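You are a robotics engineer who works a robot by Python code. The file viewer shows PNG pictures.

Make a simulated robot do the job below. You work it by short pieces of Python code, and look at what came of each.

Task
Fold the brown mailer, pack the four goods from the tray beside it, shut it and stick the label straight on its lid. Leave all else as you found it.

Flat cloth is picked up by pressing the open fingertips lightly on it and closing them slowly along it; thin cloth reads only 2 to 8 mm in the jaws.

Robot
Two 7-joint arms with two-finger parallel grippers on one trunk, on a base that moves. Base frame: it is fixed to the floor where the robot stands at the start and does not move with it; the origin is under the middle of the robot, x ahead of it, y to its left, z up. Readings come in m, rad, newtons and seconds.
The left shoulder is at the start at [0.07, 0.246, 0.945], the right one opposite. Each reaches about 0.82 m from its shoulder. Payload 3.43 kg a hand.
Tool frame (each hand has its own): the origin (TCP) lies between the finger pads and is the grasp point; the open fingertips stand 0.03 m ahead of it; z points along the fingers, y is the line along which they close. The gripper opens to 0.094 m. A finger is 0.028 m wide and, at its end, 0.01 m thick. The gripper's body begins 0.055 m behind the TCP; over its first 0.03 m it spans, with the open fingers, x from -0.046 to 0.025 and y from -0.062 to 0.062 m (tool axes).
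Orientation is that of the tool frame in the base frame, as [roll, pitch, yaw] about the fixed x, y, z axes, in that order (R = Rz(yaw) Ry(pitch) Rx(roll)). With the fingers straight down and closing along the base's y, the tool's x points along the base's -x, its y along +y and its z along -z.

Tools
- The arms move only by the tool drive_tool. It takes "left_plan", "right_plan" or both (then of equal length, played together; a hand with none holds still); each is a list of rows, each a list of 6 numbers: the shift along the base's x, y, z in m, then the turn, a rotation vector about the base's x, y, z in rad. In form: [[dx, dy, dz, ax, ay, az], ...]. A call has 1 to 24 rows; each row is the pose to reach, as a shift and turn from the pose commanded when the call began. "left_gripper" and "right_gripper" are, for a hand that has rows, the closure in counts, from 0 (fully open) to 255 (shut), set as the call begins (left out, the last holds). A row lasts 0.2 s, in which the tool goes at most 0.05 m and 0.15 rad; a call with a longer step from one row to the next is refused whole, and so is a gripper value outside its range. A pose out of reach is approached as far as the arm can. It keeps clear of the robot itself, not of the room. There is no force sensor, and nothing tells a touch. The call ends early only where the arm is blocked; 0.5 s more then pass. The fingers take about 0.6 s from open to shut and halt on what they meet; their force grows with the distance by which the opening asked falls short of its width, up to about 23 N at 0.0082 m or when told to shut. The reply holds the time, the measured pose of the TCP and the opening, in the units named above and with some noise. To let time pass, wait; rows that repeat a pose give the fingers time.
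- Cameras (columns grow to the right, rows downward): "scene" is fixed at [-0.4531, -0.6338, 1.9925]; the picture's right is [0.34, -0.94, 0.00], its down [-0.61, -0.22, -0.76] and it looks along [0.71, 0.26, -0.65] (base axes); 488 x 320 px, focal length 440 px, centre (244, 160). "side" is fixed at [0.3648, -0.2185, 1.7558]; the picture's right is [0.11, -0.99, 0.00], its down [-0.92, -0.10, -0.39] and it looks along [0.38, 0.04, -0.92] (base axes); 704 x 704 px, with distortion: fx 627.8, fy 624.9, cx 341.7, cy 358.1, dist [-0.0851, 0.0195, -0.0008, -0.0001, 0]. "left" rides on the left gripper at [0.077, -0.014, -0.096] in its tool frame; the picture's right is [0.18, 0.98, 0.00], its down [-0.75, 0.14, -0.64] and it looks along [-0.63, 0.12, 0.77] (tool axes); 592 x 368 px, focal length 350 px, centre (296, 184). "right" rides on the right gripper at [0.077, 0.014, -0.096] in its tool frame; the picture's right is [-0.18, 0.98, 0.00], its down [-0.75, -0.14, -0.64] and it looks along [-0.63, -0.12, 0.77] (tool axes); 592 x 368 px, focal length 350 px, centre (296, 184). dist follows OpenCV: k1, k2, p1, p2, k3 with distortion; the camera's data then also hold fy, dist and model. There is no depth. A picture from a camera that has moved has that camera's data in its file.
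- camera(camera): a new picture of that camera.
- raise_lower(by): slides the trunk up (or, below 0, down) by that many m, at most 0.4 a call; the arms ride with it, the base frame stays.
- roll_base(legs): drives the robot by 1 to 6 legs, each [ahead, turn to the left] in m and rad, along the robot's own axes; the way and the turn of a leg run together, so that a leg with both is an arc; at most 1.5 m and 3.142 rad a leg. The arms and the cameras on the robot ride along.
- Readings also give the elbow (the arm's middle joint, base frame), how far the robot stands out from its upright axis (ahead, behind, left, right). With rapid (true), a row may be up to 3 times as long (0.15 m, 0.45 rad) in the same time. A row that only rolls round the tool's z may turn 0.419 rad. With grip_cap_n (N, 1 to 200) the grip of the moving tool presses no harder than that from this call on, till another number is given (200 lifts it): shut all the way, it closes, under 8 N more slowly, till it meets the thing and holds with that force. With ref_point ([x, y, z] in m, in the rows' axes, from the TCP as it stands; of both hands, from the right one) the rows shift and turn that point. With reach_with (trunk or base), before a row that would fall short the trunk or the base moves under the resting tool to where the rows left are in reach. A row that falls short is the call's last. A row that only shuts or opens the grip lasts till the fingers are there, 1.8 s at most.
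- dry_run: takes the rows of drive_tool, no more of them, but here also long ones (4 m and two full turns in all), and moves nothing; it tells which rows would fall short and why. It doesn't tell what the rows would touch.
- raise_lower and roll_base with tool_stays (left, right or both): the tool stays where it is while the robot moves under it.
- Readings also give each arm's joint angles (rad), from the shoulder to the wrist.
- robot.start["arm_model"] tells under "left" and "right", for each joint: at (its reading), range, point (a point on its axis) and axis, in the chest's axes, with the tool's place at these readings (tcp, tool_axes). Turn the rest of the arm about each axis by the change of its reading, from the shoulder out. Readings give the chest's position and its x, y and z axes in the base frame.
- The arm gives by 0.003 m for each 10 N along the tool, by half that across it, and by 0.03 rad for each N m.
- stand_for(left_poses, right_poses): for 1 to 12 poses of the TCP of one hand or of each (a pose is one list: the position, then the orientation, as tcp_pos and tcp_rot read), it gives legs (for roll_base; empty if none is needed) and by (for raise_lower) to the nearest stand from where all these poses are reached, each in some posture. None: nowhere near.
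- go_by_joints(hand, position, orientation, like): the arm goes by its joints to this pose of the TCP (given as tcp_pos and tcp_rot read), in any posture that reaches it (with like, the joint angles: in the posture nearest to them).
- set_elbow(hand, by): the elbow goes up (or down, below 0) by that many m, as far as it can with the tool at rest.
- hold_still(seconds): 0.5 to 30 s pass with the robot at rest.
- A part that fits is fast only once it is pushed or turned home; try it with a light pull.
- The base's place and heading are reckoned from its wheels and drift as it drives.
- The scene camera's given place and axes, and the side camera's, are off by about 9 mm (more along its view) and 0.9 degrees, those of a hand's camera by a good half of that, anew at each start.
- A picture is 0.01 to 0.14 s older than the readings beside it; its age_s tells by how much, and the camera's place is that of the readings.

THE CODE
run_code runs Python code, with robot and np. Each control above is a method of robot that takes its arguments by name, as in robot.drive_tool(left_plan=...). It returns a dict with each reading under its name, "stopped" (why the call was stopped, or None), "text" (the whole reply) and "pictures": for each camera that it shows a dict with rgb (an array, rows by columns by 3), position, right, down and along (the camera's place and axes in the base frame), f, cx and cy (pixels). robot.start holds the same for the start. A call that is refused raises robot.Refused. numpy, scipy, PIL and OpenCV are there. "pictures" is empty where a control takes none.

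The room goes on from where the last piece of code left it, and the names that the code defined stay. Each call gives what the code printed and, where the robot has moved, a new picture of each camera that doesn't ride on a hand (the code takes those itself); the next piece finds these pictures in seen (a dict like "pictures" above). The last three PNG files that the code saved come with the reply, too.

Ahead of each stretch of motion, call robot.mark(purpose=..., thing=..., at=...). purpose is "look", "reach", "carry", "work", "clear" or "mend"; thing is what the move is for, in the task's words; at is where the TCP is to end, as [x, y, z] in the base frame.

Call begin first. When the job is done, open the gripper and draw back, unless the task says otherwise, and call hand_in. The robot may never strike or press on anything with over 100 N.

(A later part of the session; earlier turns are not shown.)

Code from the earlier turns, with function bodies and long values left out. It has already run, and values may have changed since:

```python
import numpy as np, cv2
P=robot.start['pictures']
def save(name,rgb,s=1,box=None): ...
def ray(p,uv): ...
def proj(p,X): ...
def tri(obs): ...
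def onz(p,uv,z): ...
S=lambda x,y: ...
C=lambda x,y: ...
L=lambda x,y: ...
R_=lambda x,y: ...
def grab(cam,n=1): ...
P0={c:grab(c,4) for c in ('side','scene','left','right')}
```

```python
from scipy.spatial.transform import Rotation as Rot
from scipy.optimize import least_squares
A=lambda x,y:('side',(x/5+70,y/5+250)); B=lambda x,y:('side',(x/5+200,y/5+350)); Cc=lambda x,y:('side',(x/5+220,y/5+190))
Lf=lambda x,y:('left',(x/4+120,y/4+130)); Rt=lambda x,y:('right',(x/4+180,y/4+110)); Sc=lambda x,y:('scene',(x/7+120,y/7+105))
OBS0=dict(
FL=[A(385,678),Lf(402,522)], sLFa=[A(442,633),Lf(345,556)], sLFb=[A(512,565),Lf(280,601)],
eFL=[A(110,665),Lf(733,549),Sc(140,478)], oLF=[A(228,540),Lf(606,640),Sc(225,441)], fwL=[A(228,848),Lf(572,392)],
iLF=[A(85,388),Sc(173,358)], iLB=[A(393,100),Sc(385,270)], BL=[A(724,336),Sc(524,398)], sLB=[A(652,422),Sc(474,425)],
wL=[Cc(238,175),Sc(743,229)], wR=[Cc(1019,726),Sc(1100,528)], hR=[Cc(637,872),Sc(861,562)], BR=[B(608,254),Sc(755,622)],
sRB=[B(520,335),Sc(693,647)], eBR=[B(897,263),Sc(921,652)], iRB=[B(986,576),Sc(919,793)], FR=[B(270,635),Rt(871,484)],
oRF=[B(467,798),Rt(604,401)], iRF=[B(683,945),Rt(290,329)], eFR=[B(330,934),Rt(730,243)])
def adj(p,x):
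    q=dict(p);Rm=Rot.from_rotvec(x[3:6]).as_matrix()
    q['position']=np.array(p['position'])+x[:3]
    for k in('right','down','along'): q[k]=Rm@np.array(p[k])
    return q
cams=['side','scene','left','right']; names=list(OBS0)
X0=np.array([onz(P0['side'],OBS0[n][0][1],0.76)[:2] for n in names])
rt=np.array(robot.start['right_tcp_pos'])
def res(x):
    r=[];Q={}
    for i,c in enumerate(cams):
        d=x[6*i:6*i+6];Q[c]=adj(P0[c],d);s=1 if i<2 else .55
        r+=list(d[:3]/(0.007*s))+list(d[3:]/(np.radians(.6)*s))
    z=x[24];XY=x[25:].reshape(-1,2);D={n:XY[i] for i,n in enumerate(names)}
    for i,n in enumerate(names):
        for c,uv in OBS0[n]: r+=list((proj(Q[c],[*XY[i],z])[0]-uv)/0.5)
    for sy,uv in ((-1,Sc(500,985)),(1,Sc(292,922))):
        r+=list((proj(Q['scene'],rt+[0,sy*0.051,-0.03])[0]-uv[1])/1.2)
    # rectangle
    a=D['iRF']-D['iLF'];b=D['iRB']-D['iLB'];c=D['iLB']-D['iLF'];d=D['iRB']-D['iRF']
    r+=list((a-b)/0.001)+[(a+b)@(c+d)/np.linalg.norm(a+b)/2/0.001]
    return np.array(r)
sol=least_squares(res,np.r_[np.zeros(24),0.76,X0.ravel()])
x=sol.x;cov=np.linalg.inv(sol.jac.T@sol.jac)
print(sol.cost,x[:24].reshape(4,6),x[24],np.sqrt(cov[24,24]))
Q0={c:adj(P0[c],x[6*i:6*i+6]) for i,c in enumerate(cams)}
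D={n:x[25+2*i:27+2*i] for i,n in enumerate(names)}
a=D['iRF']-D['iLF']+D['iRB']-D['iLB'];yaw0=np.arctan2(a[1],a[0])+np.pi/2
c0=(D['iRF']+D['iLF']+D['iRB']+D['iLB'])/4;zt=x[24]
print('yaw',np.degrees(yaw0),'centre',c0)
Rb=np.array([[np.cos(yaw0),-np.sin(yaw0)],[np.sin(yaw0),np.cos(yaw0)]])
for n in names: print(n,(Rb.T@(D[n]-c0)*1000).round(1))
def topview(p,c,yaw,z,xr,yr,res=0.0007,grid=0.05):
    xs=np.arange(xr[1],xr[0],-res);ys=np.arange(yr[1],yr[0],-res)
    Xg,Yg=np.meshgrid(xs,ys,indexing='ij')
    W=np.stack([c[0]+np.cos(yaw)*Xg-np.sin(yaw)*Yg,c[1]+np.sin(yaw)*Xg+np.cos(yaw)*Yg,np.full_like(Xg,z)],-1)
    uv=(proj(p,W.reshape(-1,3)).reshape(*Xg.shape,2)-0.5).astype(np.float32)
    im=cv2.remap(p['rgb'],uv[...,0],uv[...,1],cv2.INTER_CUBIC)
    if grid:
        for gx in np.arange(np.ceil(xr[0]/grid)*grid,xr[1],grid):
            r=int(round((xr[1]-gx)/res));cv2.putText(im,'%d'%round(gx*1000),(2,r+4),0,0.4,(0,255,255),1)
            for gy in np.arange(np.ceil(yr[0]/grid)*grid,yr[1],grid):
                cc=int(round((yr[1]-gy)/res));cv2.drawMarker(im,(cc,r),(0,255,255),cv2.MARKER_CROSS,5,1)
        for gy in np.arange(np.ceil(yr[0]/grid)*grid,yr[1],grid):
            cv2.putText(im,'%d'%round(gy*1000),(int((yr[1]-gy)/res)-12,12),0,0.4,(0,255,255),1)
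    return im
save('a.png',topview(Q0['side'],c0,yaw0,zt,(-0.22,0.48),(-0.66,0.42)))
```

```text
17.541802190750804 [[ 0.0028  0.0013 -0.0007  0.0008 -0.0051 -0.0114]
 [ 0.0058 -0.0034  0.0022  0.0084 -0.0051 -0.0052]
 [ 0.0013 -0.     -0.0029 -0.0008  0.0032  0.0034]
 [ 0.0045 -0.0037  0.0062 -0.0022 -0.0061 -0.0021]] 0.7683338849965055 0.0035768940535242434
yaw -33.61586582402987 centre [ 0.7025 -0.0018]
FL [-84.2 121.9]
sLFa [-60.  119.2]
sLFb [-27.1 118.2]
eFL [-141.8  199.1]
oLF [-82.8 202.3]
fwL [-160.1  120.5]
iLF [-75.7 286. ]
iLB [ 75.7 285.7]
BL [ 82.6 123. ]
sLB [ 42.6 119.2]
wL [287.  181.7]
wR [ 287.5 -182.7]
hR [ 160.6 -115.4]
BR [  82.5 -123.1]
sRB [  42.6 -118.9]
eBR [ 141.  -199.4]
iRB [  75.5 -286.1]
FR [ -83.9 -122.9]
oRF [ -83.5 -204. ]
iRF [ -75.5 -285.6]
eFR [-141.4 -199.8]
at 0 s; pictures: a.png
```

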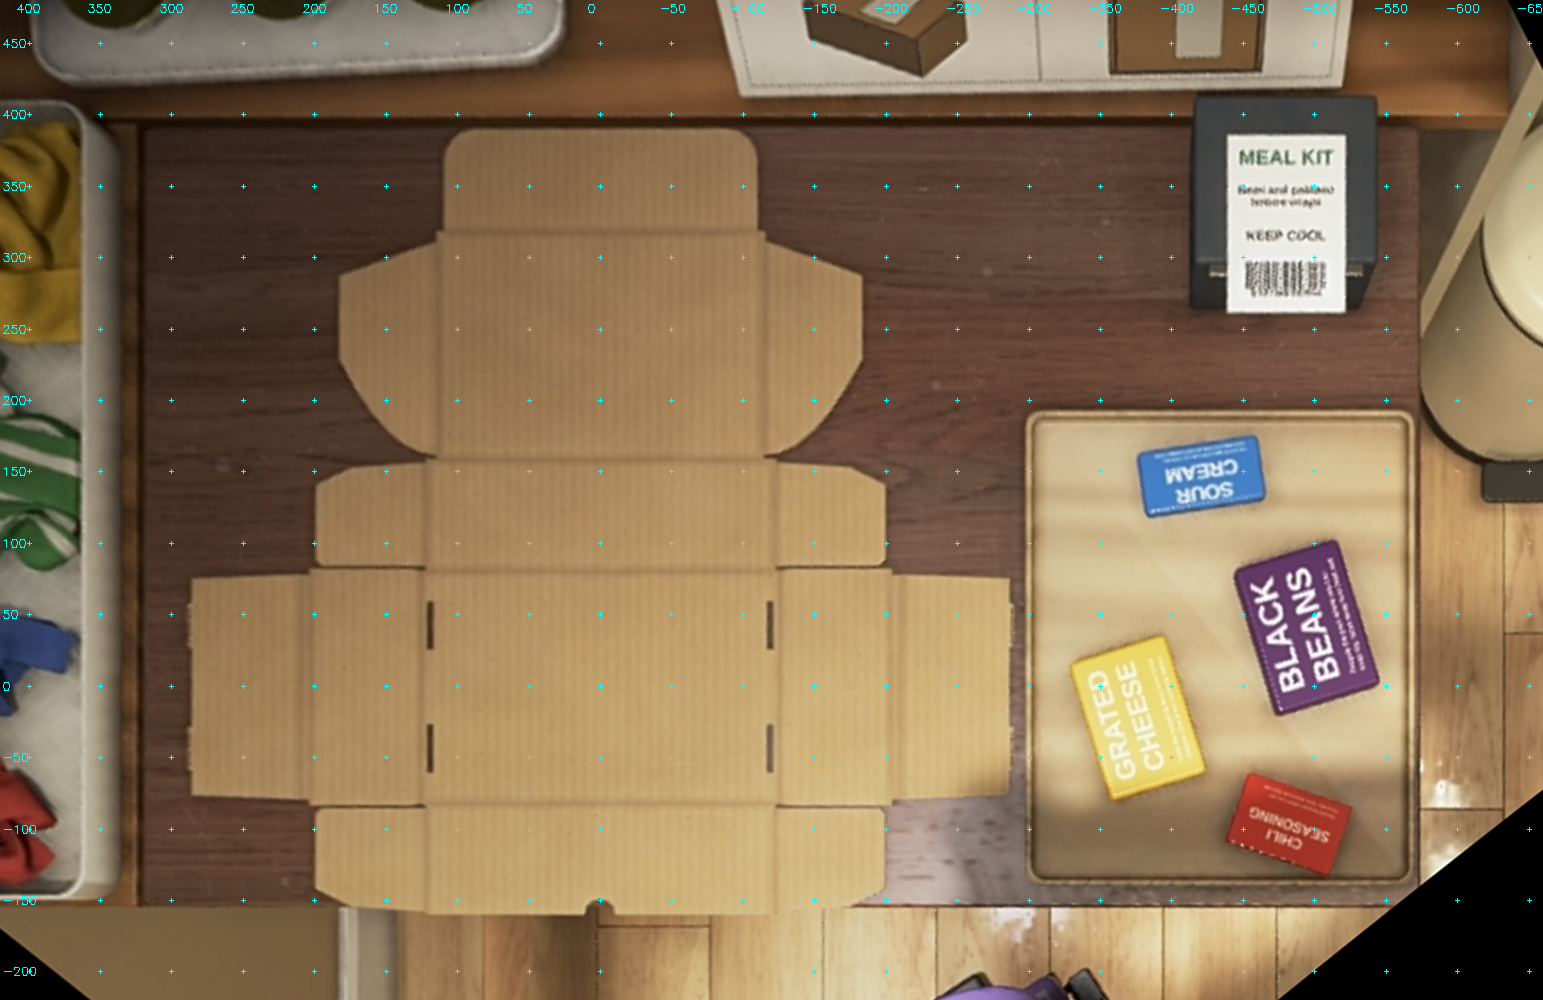

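```python
R3=Rot.from_euler('z',yaw0).as_matrix();O3=np.array([*c0,zt])
toB=lambda X:R3.T@(np.array(X)-O3)
S=lambda x,y:(Q0['side'],(x/2,y/2+100));C=lambda x,y:(Q0['scene'],(x/4+100,y/4+80))
S1=lambda x,y:(Q0['side'],(x,y));C1=lambda x,y:(Q0['scene'],(x,y))
S4=lambda x,y:(Q0['side'],(x/4+410,y/4+180));C10=lambda x,y:(Q0['scene'],(x/10+280,y/10+115))
for n,o in dict(
 labelFL=[S4(520,1022),C10(308,957)],labelBL=[S4(675,803),C10(533,817)],labelBR=[S4(840,918),C10(690,935)],
 labelFR=[S4(692,1145),C(906,573)],dispBL=[S4(665,730),C10(540,768)],
 cardBL=[S4(70,322),C10(68,435)],cardBR=[S4(874,856),C10(808,997)],
 beansA=[S(959,851),C(719,648)],beansB=[S(1051,884),C(788,688)],beansC=[S(1011,1018),C(722,768)],
 sourA=[S(946,717),C(740,564)],sourB=[S(1042,765),C(807,613)],chiliA=[S(862,1008),C(597,738)],chiliB=[S(920,1098),C(628,812)],
 cheeseB=[S(873,852),C(643,637)],
 trayBL=[S(892,634),C(706,505)],trayBR=[S(1168,835),C(906,684)],
 binB=[S(481,85),C(497,115)],tableBR=[S(1295,652),C(1066,600)],
 ).items():
    X,e=tri(o);print(n,(toB(X)*1000).round(0),e)
for uv in [(15,487),(100,412)]: print('skirting foot',toB(onz(Q0['side'],uv,0)))
for uv in [(90,256),(133,238)]: print('skirting foot',toB(onz(Q0['scene'],uv,0)))
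# shelf edges: where rays meet for lines along y
def liney(o1,o2):
    a,da=ray(*o1);b,db=ray(*o2);a=toB(a);b=toB(b);da=R3.T@da;db=R3.T@db
    t=np.linalg.solve(np.array([[da[0],-db[0]],[da[2],-db[2]]]),(b-a)[[0,2]]);return a+da*t[0],b+db*t[1]
print('shelf1',liney(S4(600,365),C10(680,400)))
print('robot in box frame',toB([0,0,0]))
save('a.png',P0['scene']['rgb'],2.5)
```

```text
labelFL [ 231. -433.   71.] [array([-0.5,  0.3]), array([ 0.2, -0.1])]
labelBL [ 345. -433.   73.] [array([-0.6,  0.4]), array([ 0.2, -0.2])]
labelBR [ 345. -509.   73.] [array([-0.2,  0.1]), array([ 0., -0.])]
labelFR [ 232. -510.   72.] [array([-0.1,  0. ]), array([ 0., -0.])]
dispBL [ 370. -413.   69.] [array([-1.2,  0.8]), array([ 0.5, -0.3])]
cardBL [414. -97.  -2.] [array([-0.5,  0.3]), array([ 0.2, -0.1])]
cardBR [ 417. -518.    2.] [array([-0.8,  0.5]), array([ 0.3, -0.2])]
beansA [  77. -443.   19.] [array([ 1. , -0.6]), array([-0.5,  0.1])]
beansB [  99. -512.   17.] [array([-0.2,  0.1]), array([ 0.1, -0. ])]
beansC [  -1. -542.   20.] [array([-0.2,  0. ]), array([ 0.1, -0. ])]
sourA [ 159. -376.   11.] [array([ 1.2, -0.7]), array([-0.6,  0.2])]
sourB [ 173. -456.   10.] [array([-0.5,  0.2]), array([ 0.2, -0.1])]
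chiliA [ -62. -453.   15.] [array([-0. , -0.1]), array([-0., -0.])]
chiliB [ -85. -523.   11.] [array([ 0.4, -0.2]), array([-0.2,  0. ])]
cheeseB [  35. -392.   15.] [array([ 0.2, -0.2]), array([-0.1,  0. ])]
trayBL [ 185. -300.   12.] [array([-0.5,  0.2]), array([ 0.2, -0.1])]
trayBR [ 189. -564.    7.] [array([-0.6,  0.3]), array([ 0.3, -0.1])]
binB [376. 325.  48.] [array([ 0.5, -0.2]), array([-0.2,  0. ])]
tableBR [ 393. -573.  -14.] [array([-2.3,  1.5]), array([ 1. , -0.7])]
skirting foot [-0.4884  0.5747 -0.7683]
skirting foot [-0.174   0.5507 -0.7683]
skirting foot [-0.3891  0.5902 -0.7683]
skirting foot [-0.1388  0.5636 -0.7683]
shelf1 (array([ 0.3348, -0.3198,  0.301 ]), array([ 0.3348, -0.4691,  0.301 ]))
robot in box frame [-0.586  -0.3874 -0.7683]
at 0 s; pictures: a.png
```

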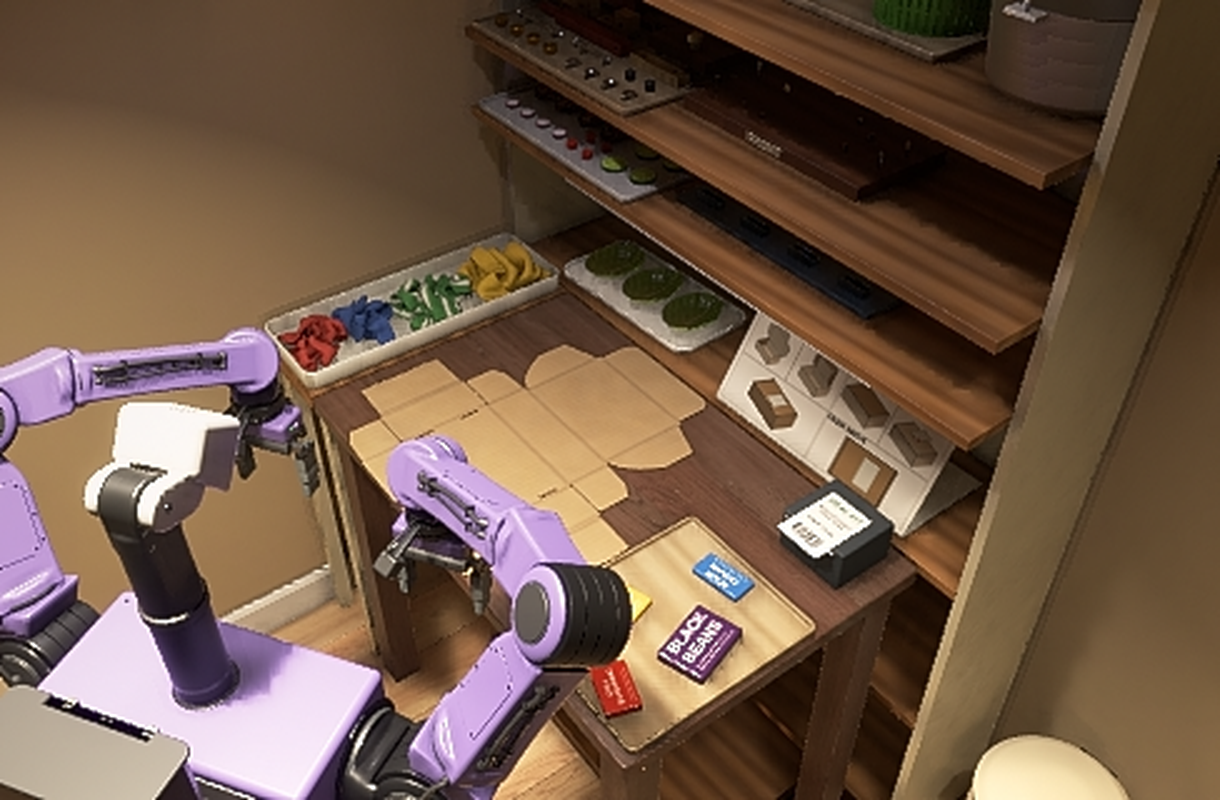

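```python
AM=robot.start['arm_model']
def rodr(a,t):
    K=np.array([[0,-a[2],a[1]],[a[2],0,-a[0]],[-a[1],a[0],0]]);return np.eye(3)+np.sin(t)*K+(1-np.cos(t))*K@K
MOD={h:dict(at=np.array(AM[h]['at']),rng=np.array(AM[h]['range']),pt=np.array(AM[h]['point']),ax=np.array([np.array(a)/np.linalg.norm(a) for a in AM[h]['axis']]),tcp=np.array(AM[h]['tcp']),R=np.array(AM[h]['tool_axes']).T) for h in AM}
def fk(h,q):
    m=MOD[h];Rm=np.eye(3);t=np.zeros(3);pts=[];axs=[]
    for i in range(7):
        p=Rm@m['pt'][i]+t;a=Rm@m['ax'][i];pts.append(p);axs.append(a)
        Ri=rodr(a,q[i]-m['at'][i]);Rm=Ri@Rm;t=Ri@(t-p)+p
    return Rm@m['tcp']+t,Rm@m['R'],np.array(pts),np.array(axs)
def ik(h,p,Rt_,q0,it=80):
    m=MOD[h];q=np.array(q0,float);lo=m['rng'][:,0]+.02;hi=m['rng'][:,1]-.007
    for k in range(it):
        x,Rm,pts,axs=fk(h,q);e=np.r_[p-x,0.25*Rot.from_matrix(Rt_@Rm.T).as_rotvec()]
        if np.linalg.norm(e)<3e-4: break
        J=np.r_[np.cross(axs,x-pts).T,0.25*axs.T]
        for _ in range(2):
            dq=J.T@np.linalg.solve(J@J.T+1e-4*np.eye(6),e)
            bad=((q>=hi-1e-6)&(dq>0))|((q<=lo+1e-6)&(dq<0))
            if not bad.any(): break
            J[:,bad]=0
        dq*=min(1,0.3/max(1e-9,np.abs(dq).max()));q=np.clip(q+dq,lo,hi)
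    return q,np.linalg.norm(e),pts
def ori(z,x):
    z=np.array(z,float);z/=np.linalg.norm(z);x=np.array(x,float);x=x-z*(x@z);x/=np.linalg.norm(x);return np.stack([x,np.cross(z,x),z],1)
tests=[('left',(-.05,.05,.03),ori((.5,0,-.87),(-1,0,0))),('left',(0,.05,.03),ori((0,0,-1),(-1,0,0))),
('left',(0,.25,.03),ori((0,0,-1),(-1,0,0))),('left',(0,.27,.03),ori((0,-.7,-.7),(-1,0,0))),('left',(0.1,.2,.05),ori((0,-.7,-.7),(-1,0,0))),
('right',(.26,-.14,.03),ori((0,0,-1),(-1,0,0))),('right',(.2,-.12,.05),ori((0,.8,-.6),(-1,0,0))),('right',(.05,-.12,.09),ori((0,.8,-.6),(-1,0,0))),
('right',(-.17,-.09,.01),ori((.7,0,-.7),(-1,0,0))),('right',(0,-.25,.03),ori((0,0,-1),(-1,0,0))),('right',(-.1,-.48,.03),ori((0,0,-1),(-1,0,0))),('right',(.14,-.42,.03),ori((0,0,-1),(-1,0,0))),
('right',(.22,-.47,.08),ori((1,0,-.2),(0,1,0))),('right',(.22,-.47,.08),ori((1,0,-.2),(0,-1,0))),('right',(-.07,0,.1),ori((1,0,-.4),(0,-1,0))),('right',(-.07,0,.1),ori((1,0,-.4),(0,1,0)))]
for sx,sy,cz in [(-.55,-.08,.944),(-.55,-.08,1.05),(-.5,-.08,1.05),(-.55,-.08,1.15)]:
    print('stand',sx,sy,cz)
    for h,p,Rm in tests:
        pc=np.array(p)-[sx,sy,cz-zt];q,e,pts=ik(h,pc,Rm,MOD[h]['at'])
        print('  ',h,p,'err %.3f'%e,q.round(2),'elbow',(pts[3]+[sx,sy,cz-zt]).round(2))
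save('a.png',P0['right']['rgb'],5,(400,60,592,260))
save('b.png',P0['left']['rgb'],5,(0,80,200,300))
```

```text
stand -0.55 -0.08 0.944
   left (-0.05, 0.05, 0.03) err 0.000 [ 2.83 -0.14  0.31  2.13 -0.61 -0.25  1.03] elbow [-0.37  0.12  0.44]
   left (0, 0.05, 0.03) err 0.000 [ 2.41  0.11  0.44  1.51 -0.1  -1.19  0.84] elbow [-0.27  0.18  0.37]
   left (0, 0.25, 0.03) err 0.000 [ 2.49  0.49  0.22  1.54 -0.26 -1.24  0.55] elbow [-0.3   0.3   0.36]
   left (0, 0.27, 0.03) err 0.000 [ 2.24  0.93  0.47  1.28  0.26 -1.54  0.21] elbow [-0.32  0.39  0.27]
   left (0.1, 0.2, 0.05) err 0.000 [ 1.89  0.56  0.71  0.73  0.46 -1.73  0.36] elbow [-0.23  0.3   0.24]
   right (0.26, -0.14, 0.03) err 0.124 [ 1.83 -0.11  0.43  0.42  0.12 -1.57  0.79] elbow [-0.2  -0.26  0.18]
   right (0.2, -0.12, 0.05) err 0.052 [ 1.63  0.09  0.99  0.35  0.38 -1.52  0.49] elbow [-0.19 -0.29  0.15]
   right (0.05, -0.12, 0.09) err 0.000 [ 1.91  0.54  1.12  1.3  -0.02 -1.11  0.58] elbow [-0.23 -0.45  0.25]
   right (-0.17, -0.09, 0.01) err 0.000 [ 2.96 -0.31  0.9   2.36 -1.55 -0.66  2.71] elbow [-0.41 -0.22  0.44]
   right (0, -0.25, 0.03) err 0.000 [ 2.31  0.4   0.65  1.55 -0.43 -1.34  1.03] elbow [-0.26 -0.42  0.34]
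   right (-0.1, -0.48, 0.03) err 0.000 [ 2.82  1.11  0.21  1.9  -0.73 -1.57  0.87] elbow [-0.41 -0.58  0.29]
   right (0.14, -0.42, 0.03) err 0.002 [ 1.72  0.22  0.75  0.19 -0.15 -1.92  0.53] elbow [-0.19 -0.37  0.2 ]
   right (0.22, -0.47, 0.08) err 0.000 [ 2.18  0.4   0.06  1.28 -0.66  0.56  1.56] elbow [-0.24 -0.44  0.3 ]
   right (0.22, -0.47, 0.08) err 0.000 [ 1.54  0.96  1.44  1.28 -2.84 -0.37 -0.03] elbow [-0.29 -0.55  0.17]
   right (-0.07, 0, 0.1) err 0.000 [ 2.74 -0.35  0.91  1.95 -1.56 -1.15  1.14] elbow [-0.36 -0.21  0.41]
   right (-0.07, 0, 0.1) err 0.112 [ 2.96 -0.38  0.66  1.81 -0.71 -0.43  2.99] elbow [-0.41 -0.2   0.43]
stand -0.55 -0.08 1.05
   left (-0.05, 0.05, 0.03) err 0.000 [ 2.56 -0.38  0.2   2.09  0.09  0.11  0.28] elbow [-0.31  0.05  0.49]
   left (0, 0.05, 0.03) err 0.000 [ 2.2   0.07  0.39  1.5  -0.24 -0.95  0.8 ] elbow [-0.23  0.17  0.43]
   left (0, 0.25, 0.03) err 0.000 [ 2.26  0.49  0.22  1.54 -0.4  -0.99  0.51] elbow [-0.26  0.3   0.42]
   left (0, 0.27, 0.03) err 0.000 [ 1.92  0.92  0.58  1.2   0.21 -1.4   0.01] elbow [-0.3   0.39  0.32]
   left (0.1, 0.2, 0.05) err 0.000 [ 1.65  0.53  0.79  0.63  0.39 -1.63  0.2 ] elbow [-0.22  0.29  0.28]
   right (0.26, -0.14, 0.03) err 0.135 [ 1.51 -0.18  0.56  0.09 -0.   -1.64  0.78] elbow [-0.19 -0.28  0.28]
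   right (0.2, -0.12, 0.05) err 0.063 [ 1.39 -0.04  1.09  0.05  0.32 -1.58  0.38] elbow [-0.19 -0.33  0.24]
   right (0.05, -0.12, 0.09) err 0.000 [ 1.68  0.54  1.17  1.27 -0.13 -0.99  0.43] elbow [-0.22 -0.45  0.3 ]
   right (-0.17, -0.09, 0.01) err 0.000 [ 2.15 -0.13  0.82  2.25 -1.83 -1.4   2.99] elbow [-0.23 -0.27  0.42]
   right (0, -0.25, 0.03) err 0.000 [ 2.11  0.37  0.61  1.54 -0.62 -1.1   1.  ] elbow [-0.23 -0.41  0.4 ]
   right (-0.1, -0.48, 0.03) err 0.000 [ 2.53  1.11  0.23  1.89 -0.97 -1.26  0.8 ] elbow [-0.38 -0.58  0.37]
   right (0.14, -0.42, 0.03) err 0.003 [ 1.56  0.23  0.77  0.22 -0.27 -1.67  0.43] elbow [-0.19 -0.37  0.25]
   right (0.22, -0.47, 0.08) err 0.000 [ 1.88  0.47  0.22  1.14 -0.71  0.67  1.42] elbow [-0.22 -0.45  0.33]
   right (0.22, -0.47, 0.08) err 0.000 [ 0.78  0.71  2.45  1.14 -2.8  -0.3  -0.81] elbow [-0.3  -0.5   0.13]
   right (-0.07, 0, 0.1) err 0.000 [ 2.29 -0.37  0.84  1.88 -1.76 -1.48  1.38] elbow [-0.27 -0.2   0.44]
   right (-0.07, 0, 0.1) err 0.061 [ 0.55  0.02  2.13  1.97 -2.84 -1.92  2.99] elbow [-0.31 -0.31  0.04]
stand -0.5 -0.08 1.05
   left (-0.05, 0.05, 0.03) err 0.000 [ 2.65 -0.38  0.29  2.27  0.21  0.22  0.16] elbow [-0.28  0.05  0.5 ]
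   left (0, 0.05, 0.03) err 0.000 [ 2.32  0.07  0.38  1.74 -0.3  -0.82  0.84] elbow [-0.2   0.18  0.46]
   left (0, 0.25, 0.03) err 0.000 [ 2.4   0.52  0.13  1.77 -0.5  -0.88  0.55] elbow [-0.24  0.31  0.45]
   left (0, 0.27, 0.03) err 0.000 [ 2.11  1.07  0.45  1.46  0.07 -1.29  0.01] elbow [-0.29  0.41  0.34]
   left (0.1, 0.2, 0.05) err 0.000 [ 1.85  0.74  0.7   1.09  0.24 -1.37  0.12] elbow [-0.21  0.35  0.32]
   right (0.26, -0.14, 0.03) err 0.090 [ 1.49 -0.21  0.53  0.05  0.01 -1.69  0.8 ] elbow [-0.14 -0.27  0.27]
   right (0.2, -0.12, 0.05) err 0.018 [ 1.4  -0.04  1.1   0.08  0.31 -1.6   0.38] elbow [-0.14 -0.33  0.24]
   right (0.05, -0.12, 0.09) err 0.000 [ 1.74  0.67  1.12  1.54 -0.23 -0.84  0.45] elbow [-0.19 -0.48  0.31]
   right (-0.17, -0.09, 0.01) err 0.025 [ 2.45 -0.38  0.9   2.3  -1.64 -1.12  2.99] elbow [-0.25 -0.2   0.47]
   right (0, -0.25, 0.03) err 0.000 [ 2.22  0.41  0.56  1.78 -0.7  -1.01  1.09] elbow [-0.2  -0.43  0.43]
   right (-0.1, -0.48, 0.03) err 0.000 [ 2.89  1.24 -0.08  2.08 -1.07 -1.32  0.88] elbow [-0.38 -0.6   0.36]
   right (0.14, -0.42, 0.03) err 0.000 [ 1.87  0.51  0.66  0.96 -0.48 -1.37  0.56] elbow [-0.17 -0.45  0.34]
   right (0.22, -0.47, 0.08) err 0.031 [ 1.13  1.05  1.8   1.44 -2.84 -0.45  2.99] elbow [-0.27 -0.56  0.22]
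   right (0.22, -0.47, 0.08) err 0.004 [ 0.59  0.84  2.56  1.42 -2.84 -0.4  -0.68] elbow [-0.3  -0.53  0.13]
   right (-0.07, 0, 0.1) err 0.000 [ 2.3  -0.38  0.94  1.99 -1.66 -1.65  1.49] elbow [-0.23 -0.2   0.44]
   right (-0.07, 0, 0.1) err 0.072 [ 0.46  0.02  2.1   2.1  -2.84 -2.03  2.99] elbow [-0.29 -0.31  0.03]
stand -0.55 -0.08 1.15
   left (-0.05, 0.05, 0.03) err 0.000 [ 2.2  -0.38  0.14  1.95  0.25  0.34 -0.01] elbow [-0.25  0.05  0.51]
   left (0, 0.05, 0.03) err 0.000 [ 1.96  0.02  0.35  1.38 -0.34 -0.79  0.77] elbow [-0.2   0.16  0.47]
   left (0, 0.25, 0.03) err 0.000 [ 1.99  0.47  0.26  1.42 -0.49 -0.81  0.46] elbow [-0.23  0.29  0.46]
   left (0, 0.27, 0.03) err 0.000 [ 1.57  0.84  0.74  0.99  0.24 -1.35 -0.15] elbow [-0.27  0.37  0.36]
   left (0.1, 0.2, 0.05) err 0.010 [ 1.26  0.29  0.74  0.06  0.66 -1.81  0.14] elbow [-0.21  0.26  0.31]
   right (0.26, -0.14, 0.03) err 0.155 [ 1.35 -0.17  0.61  0.05 -0.12 -1.51  0.72] elbow [-0.2  -0.29  0.33]
   right (0.2, -0.12, 0.05) err 0.084 [ 1.26  0.    1.16  0.14  0.19 -1.38  0.2 ] elbow [-0.2  -0.34  0.3 ]
   right (0.05, -0.12, 0.09) err 0.000 [ 1.43  0.48  1.25  1.11 -0.2  -0.96  0.28] elbow [-0.21 -0.43  0.33]
   right (-0.17, -0.09, 0.01) err 0.027 [ 1.95 -0.38  0.62  1.99 -1.9  -1.24  2.99] elbow [-0.23 -0.2   0.46]
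   right (0, -0.25, 0.03) err 0.000 [ 1.87  0.31  0.59  1.42 -0.75 -0.93  0.97] elbow [-0.2  -0.4   0.44]
   right (-0.1, -0.48, 0.03) err 0.000 [ 2.16  1.02  0.32  1.78 -1.11 -0.95  0.73] elbow [-0.33 -0.57  0.45]
   right (0.14, -0.42, 0.03) err 0.024 [ 1.36  0.19  0.64  0.13 -0.17 -1.49  0.31] elbow [-0.2  -0.39  0.34]
   right (0.22, -0.47, 0.08) err 0.002 [ 0.72  0.52  2.56  0.82 -2.84 -0.01  2.03] elbow [-0.29 -0.46  0.2 ]
   right (0.22, -0.47, 0.08) err 0.000 [ 1.37 -0.1  -0.9   0.83 -2.82 -0.87  2.63] elbow [-0.2  -0.32  0.31]
   right (-0.07, 0, 0.1) err 0.000 [ 1.86 -0.37  0.74  1.72 -1.94 -1.69  1.47] elbow [-0.22 -0.2   0.44]
   right (-0.07, 0, 0.1) err 0.000 [ 1.88 -0.38  0.73  1.72  0.19  1.68  0.46] elbow [-0.22 -0.2   0.44]
at 0 s; pictures: a.png, b.png
```

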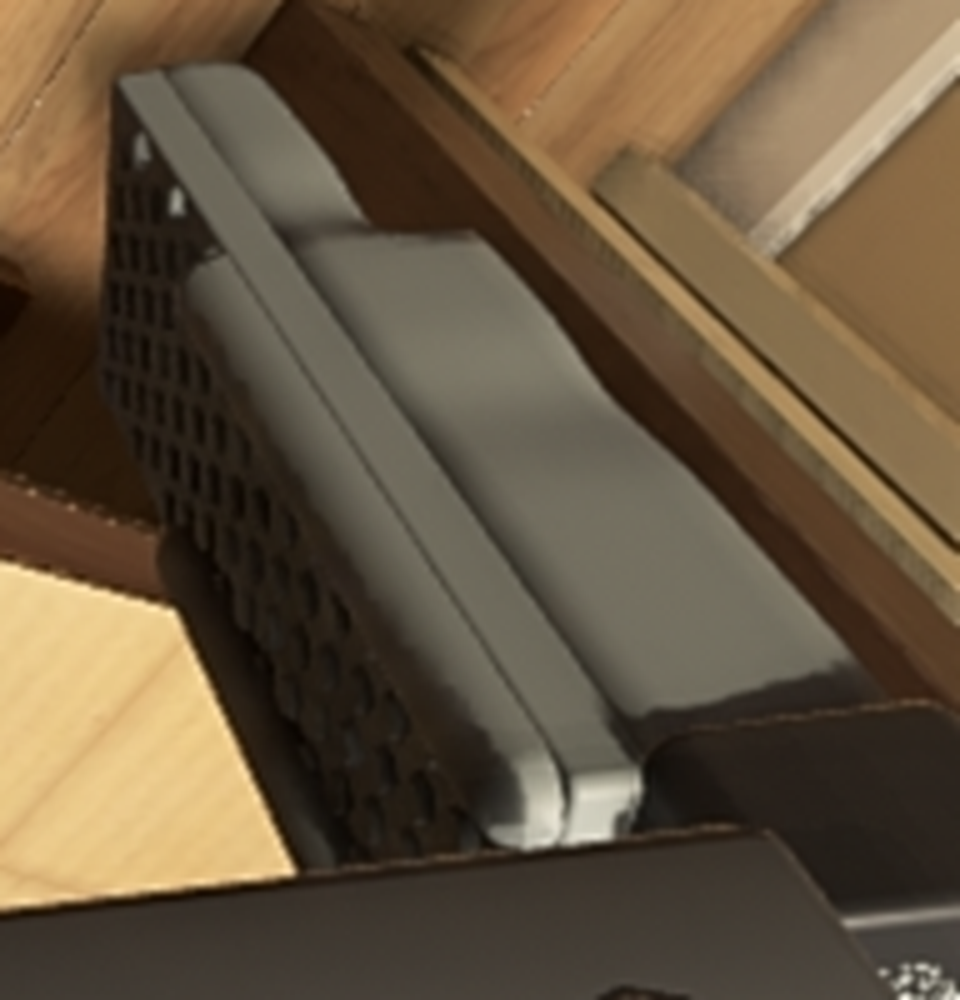

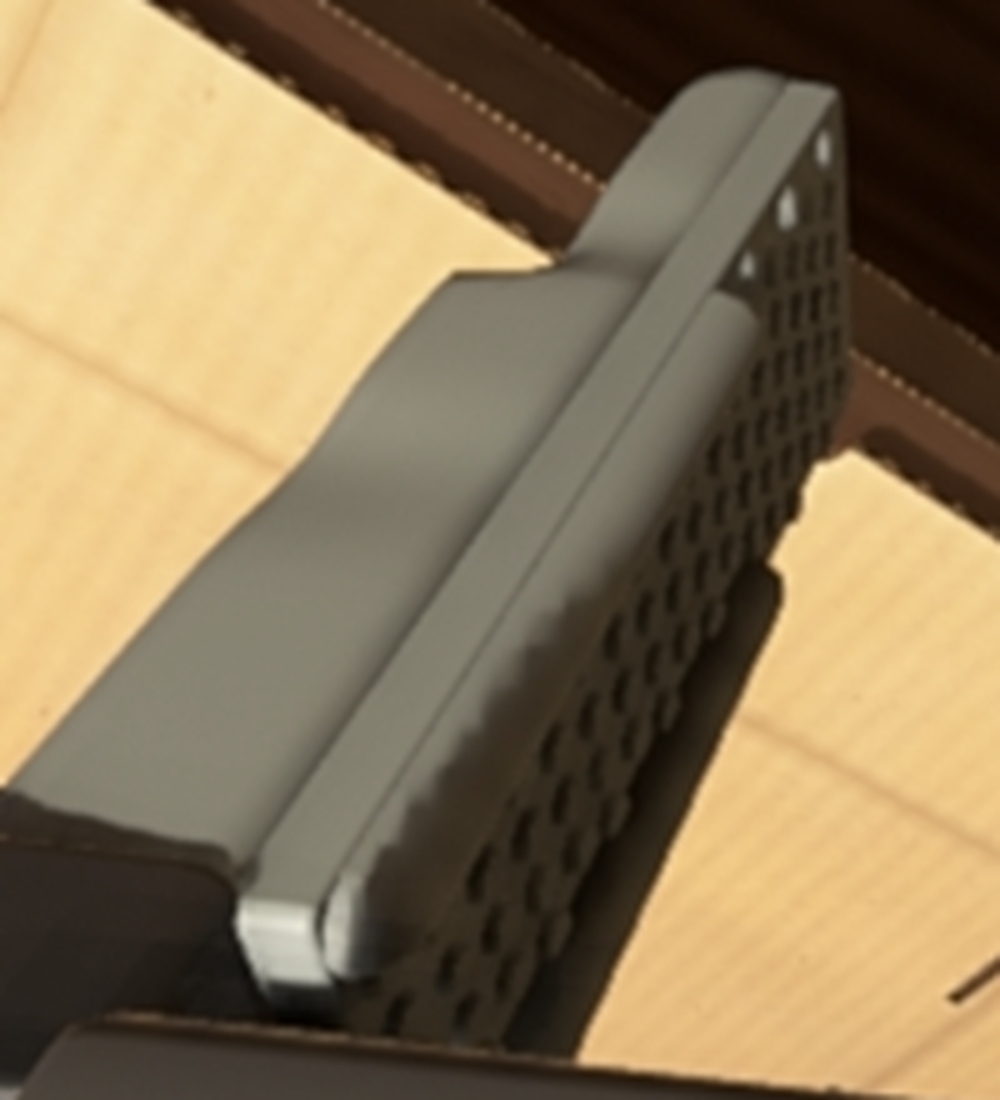

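```python
def toolcam(h):
    s=1 if h=='right' else -1
    r=robot.start;Rm=Rot.from_euler('xyz',r[h+'_tcp_rot']).as_matrix();p=r['pictures'][h]
    q=dict(p);q['position']=Rm.T@(np.array(p['position'])-r[h+'_tcp_pos'])
    for k in('right','down','along'): q[k]=Rm.T@np.array(p[k])
    return q
TC={h:toolcam(h) for h in('left','right')}
for h in TC: print(h,[TC[h][k].round(4) for k in('position','right','down','along')])
def ony(p,uv,y):
    o,d=ray(p,uv);return o+d*(y-o[1])/d[1]
for n,uv in dict(tip_near=(113,78),tip_far=(100,380),far2=(160,545),pad_rear_near=(565,780),lip_front=(190,285)).items():
    print('R',n,ony(TC['right'],(uv[0]/5+400,uv[1]/5+60),0.047)*1000)
for n,uv in dict(tip_near=(836,88),tip_far=(851,385),far2=(770,560),pad_rear_near=(315,905)).items():
    print('L',n,ony(TC['left'],(uv[0]/5,uv[1]/5+80),-0.047)*1000)
for n,uv in dict(tip_near=(367,234),tip_far=(413,338)).items(): print('R2',n,ony(TC['right'],(uv[0]/2,uv[1]/2),-0.047)*1000)
for n,uv in dict(tip_near=(829,284),tip_far=(783,383)).items(): print('L2',n,ony(TC['left'],(uv[0]/2,uv[1]/2),0.047)*1000)
save('a.png',P0['scene']['rgb'],12,(90,140,210,255))
save('b.png',P0['side']['rgb'],8,(0,460,110,600))
```

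```text
left [array([ 0.0747, -0.0153, -0.0951]), array([0.1832, 0.983 , 0.0002]), array([-0.7526,  0.1404, -0.6433]), array([-0.6324,  0.1178,  0.7656])]
right [array([ 0.0762,  0.0141, -0.0966]), array([-0.186 ,  0.9825,  0.0021]), array([-0.7539, -0.1414, -0.6416]), array([-0.63  , -0.1209,  0.7671])]
R tip_near [21.4292 47.     17.5134]
R tip_far [-2.7601 47.     17.4201]
R far2 [-6.281  47.      1.2922]
R pad_rear_near [ 19.8789  47.     -47.5306]
R lip_front [15.6889 47.     -0.5778]
L tip_near [ 16.2941 -47.       9.9347]
L tip_far [ -7.572  -47.       9.6428]
L far2 [ -7.8062 -47.      -9.5541]
L pad_rear_near [ 17.0917 -47.     -56.0558]
R2 tip_near [ 12.6447 -47.      36.0813]
R2 tip_far [-15.6608 -47.      35.9673]
L2 tip_near [ 5.7771 47.     25.9242]
L2 tip_far [-21.1349  47.      25.2701]
at 0 s; pictures: a.png, b.png
```

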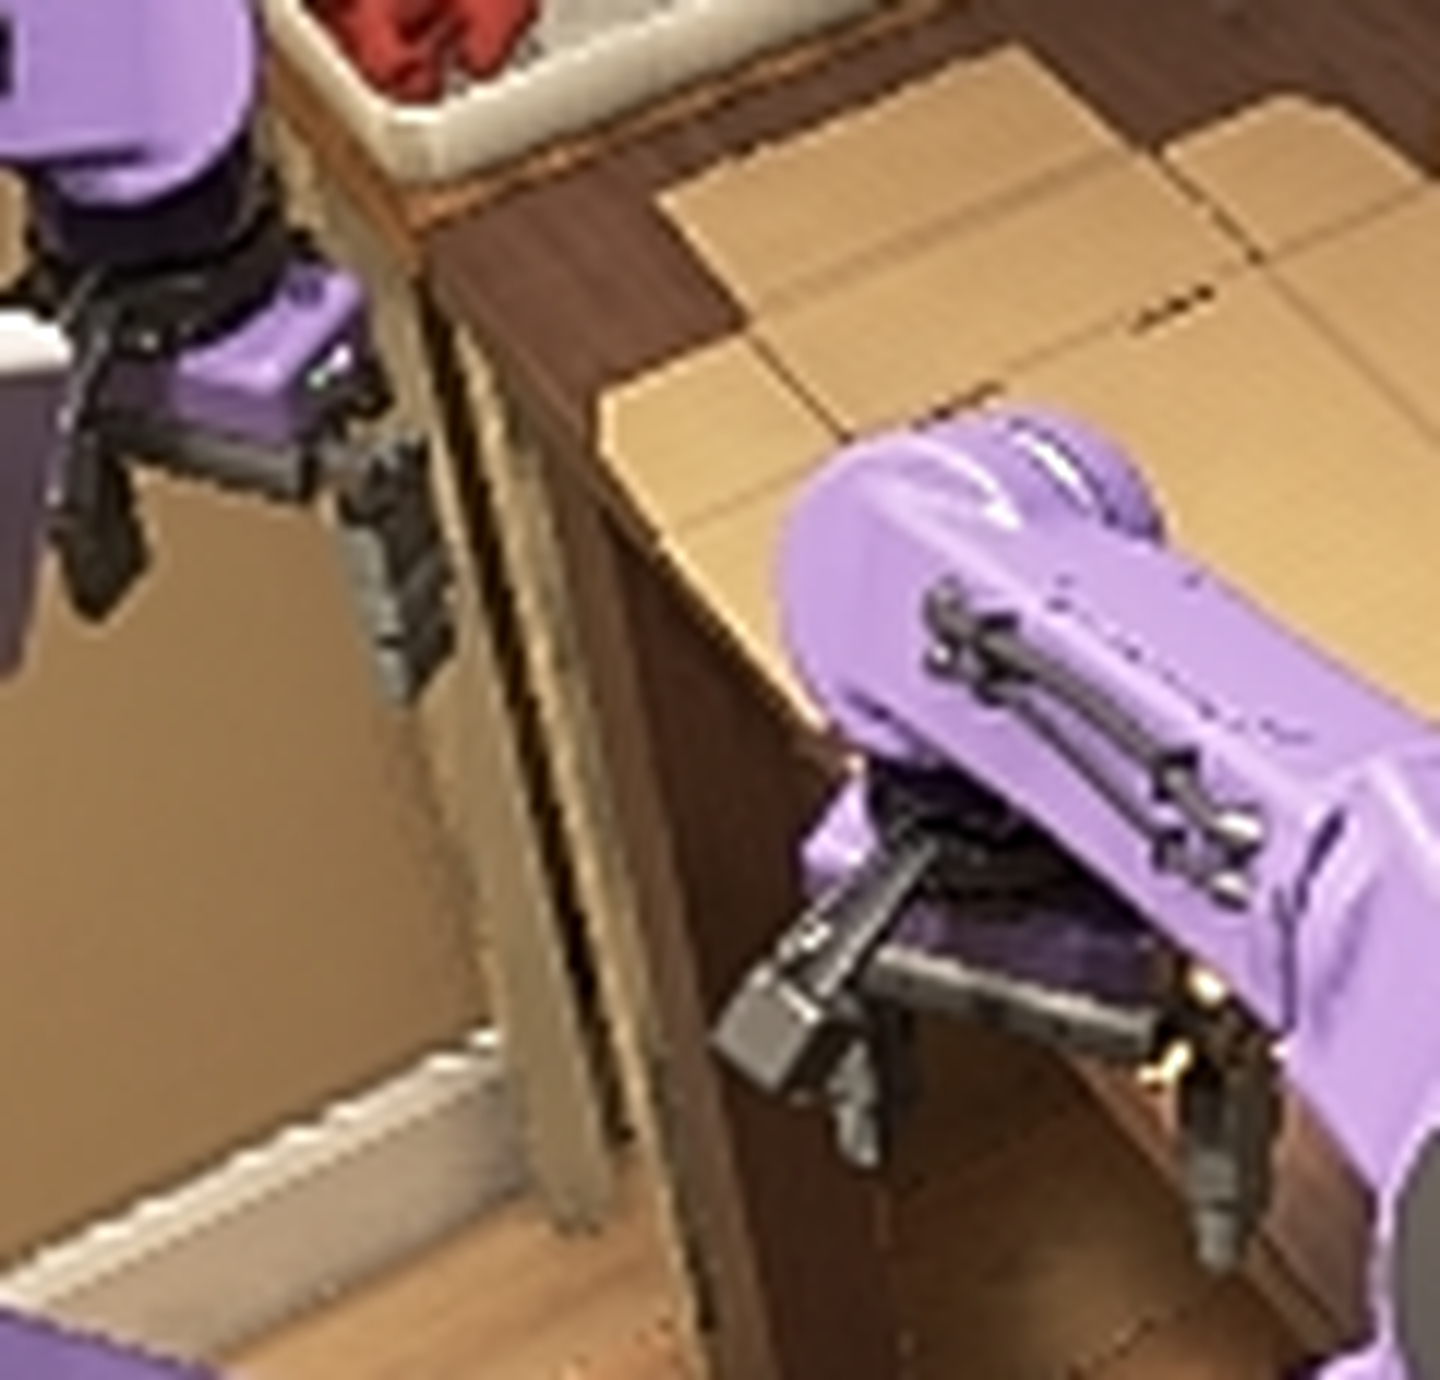

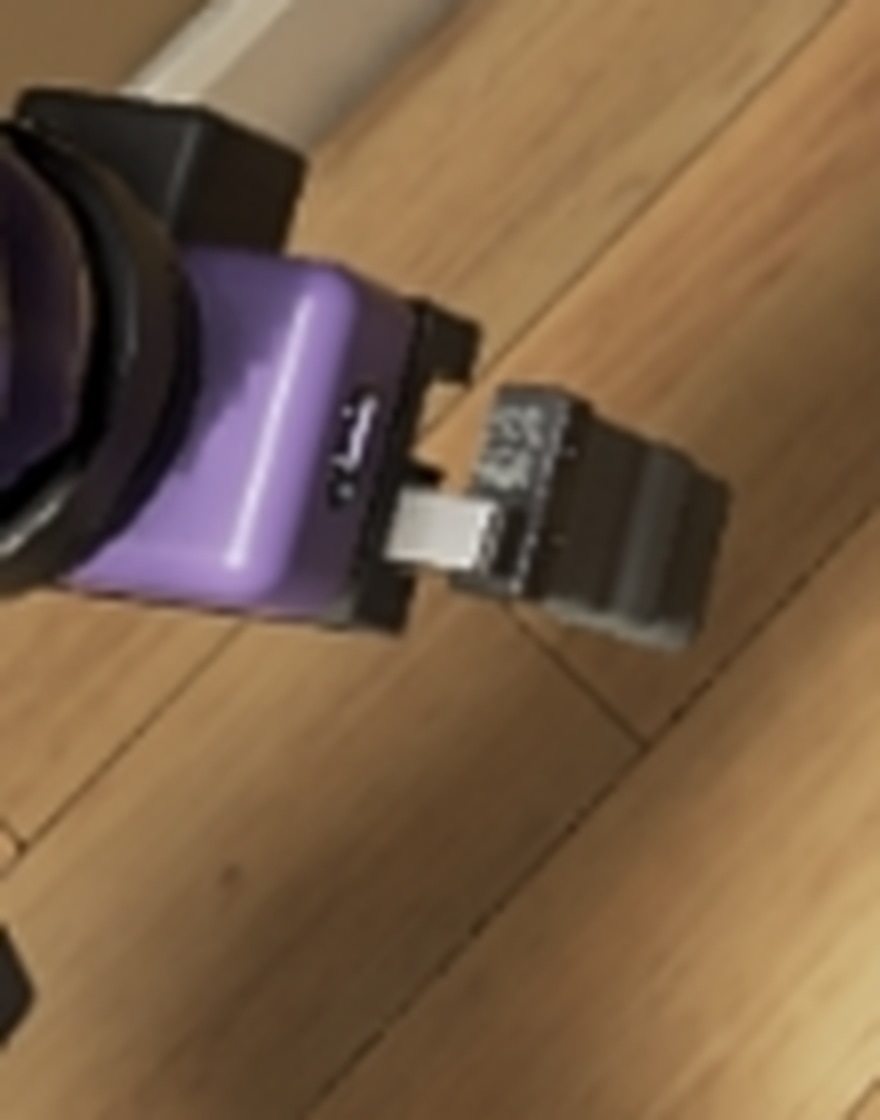

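```python
goal=O3+R3@np.array([-0.595,-0.08,0]);x0,y0,h0=robot.start['robot x, y, heading']
d=goal[:2]-[x0,y0];a1=np.arctan2(d[1],d[0])-h0;a2=yaw0-(a1+h0)
print(goal,a1,np.linalg.norm(d),a2)
robot.mark(purpose='reach',thing='brown mailer',at=list(map(float,O3+R3@np.array([0,0.06,0.03]))))
r=robot.roll_base(legs=[[0,float(a1)],[float(np.linalg.norm(d)),0],[0,float(a2)]])
print(r['text'])
```

```text
[0.1627 0.261  0.7683] 1.0186299783678021 0.3104040344942504 -1.6023375179057602
time_s: 8.8
left_tcp_pos: [0.6286, 0.1724, 0.9296]
left_tcp_rot: [3.141, 0.001, 2.547]
left_width: 0.0941
left_joint angles: [2.96, 0.323, 0.382, 1.909, 0.014, -1.426, 0.897]
left_elbow: [0.4705, 0.4535, 1.2142]
right_tcp_pos: [0.3707, -0.0298, 0.9221]
right_tcp_rot: [3.141, -0.001, 2.549]
right_width: 0.094
right_joint angles: [2.962, 0.557, 0.749, 2.206, -0.129, -1.484, 1.391]
right_elbow: [0.0619, -0.1296, 1.1962]
trunk travel left (down, up): [-0.525, 0.315]
robot x, y, heading: [0.1597, 0.2611, -0.592]
stands out: [0.497, 0.272, 0.396, 0.458]
chest position: [0.1627, 0.262, 0.9455]
chest axes: [[0.8285, -0.56, -0.0001], [0.56, 0.8285, 0.0001], [0.0001, -0.0001, 1.0]]
at 9 s; pictures: scene, side
```

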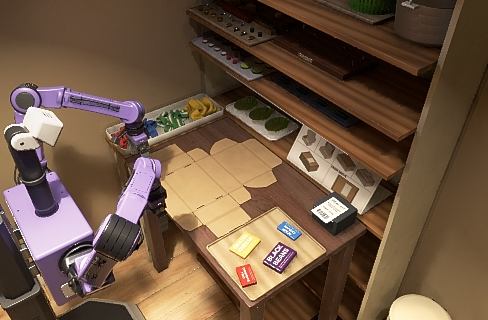

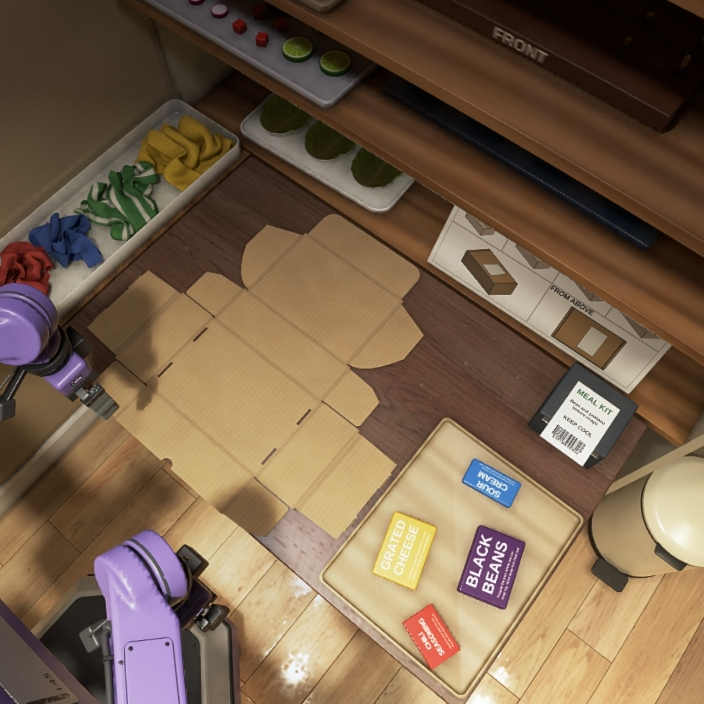

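```python
def state(n=6):
    rs=[robot.camera(camera='scene') for i in range(n)]
    return rs
rr=robot.camera(camera='left');print(rr.keys());print(rr['text'][:900])
P1={c:grab(c,4) for c in ('side','scene','left','right')}
save('a.png',P1['left']['rgb'],2.5);save('b.png',P1['right']['rgb'],2.5)
```

```text
dict_keys(['stopped', 'text', 'taken', 'pictures'])
taken
at 9 s; pictures: a.png, b.png
```

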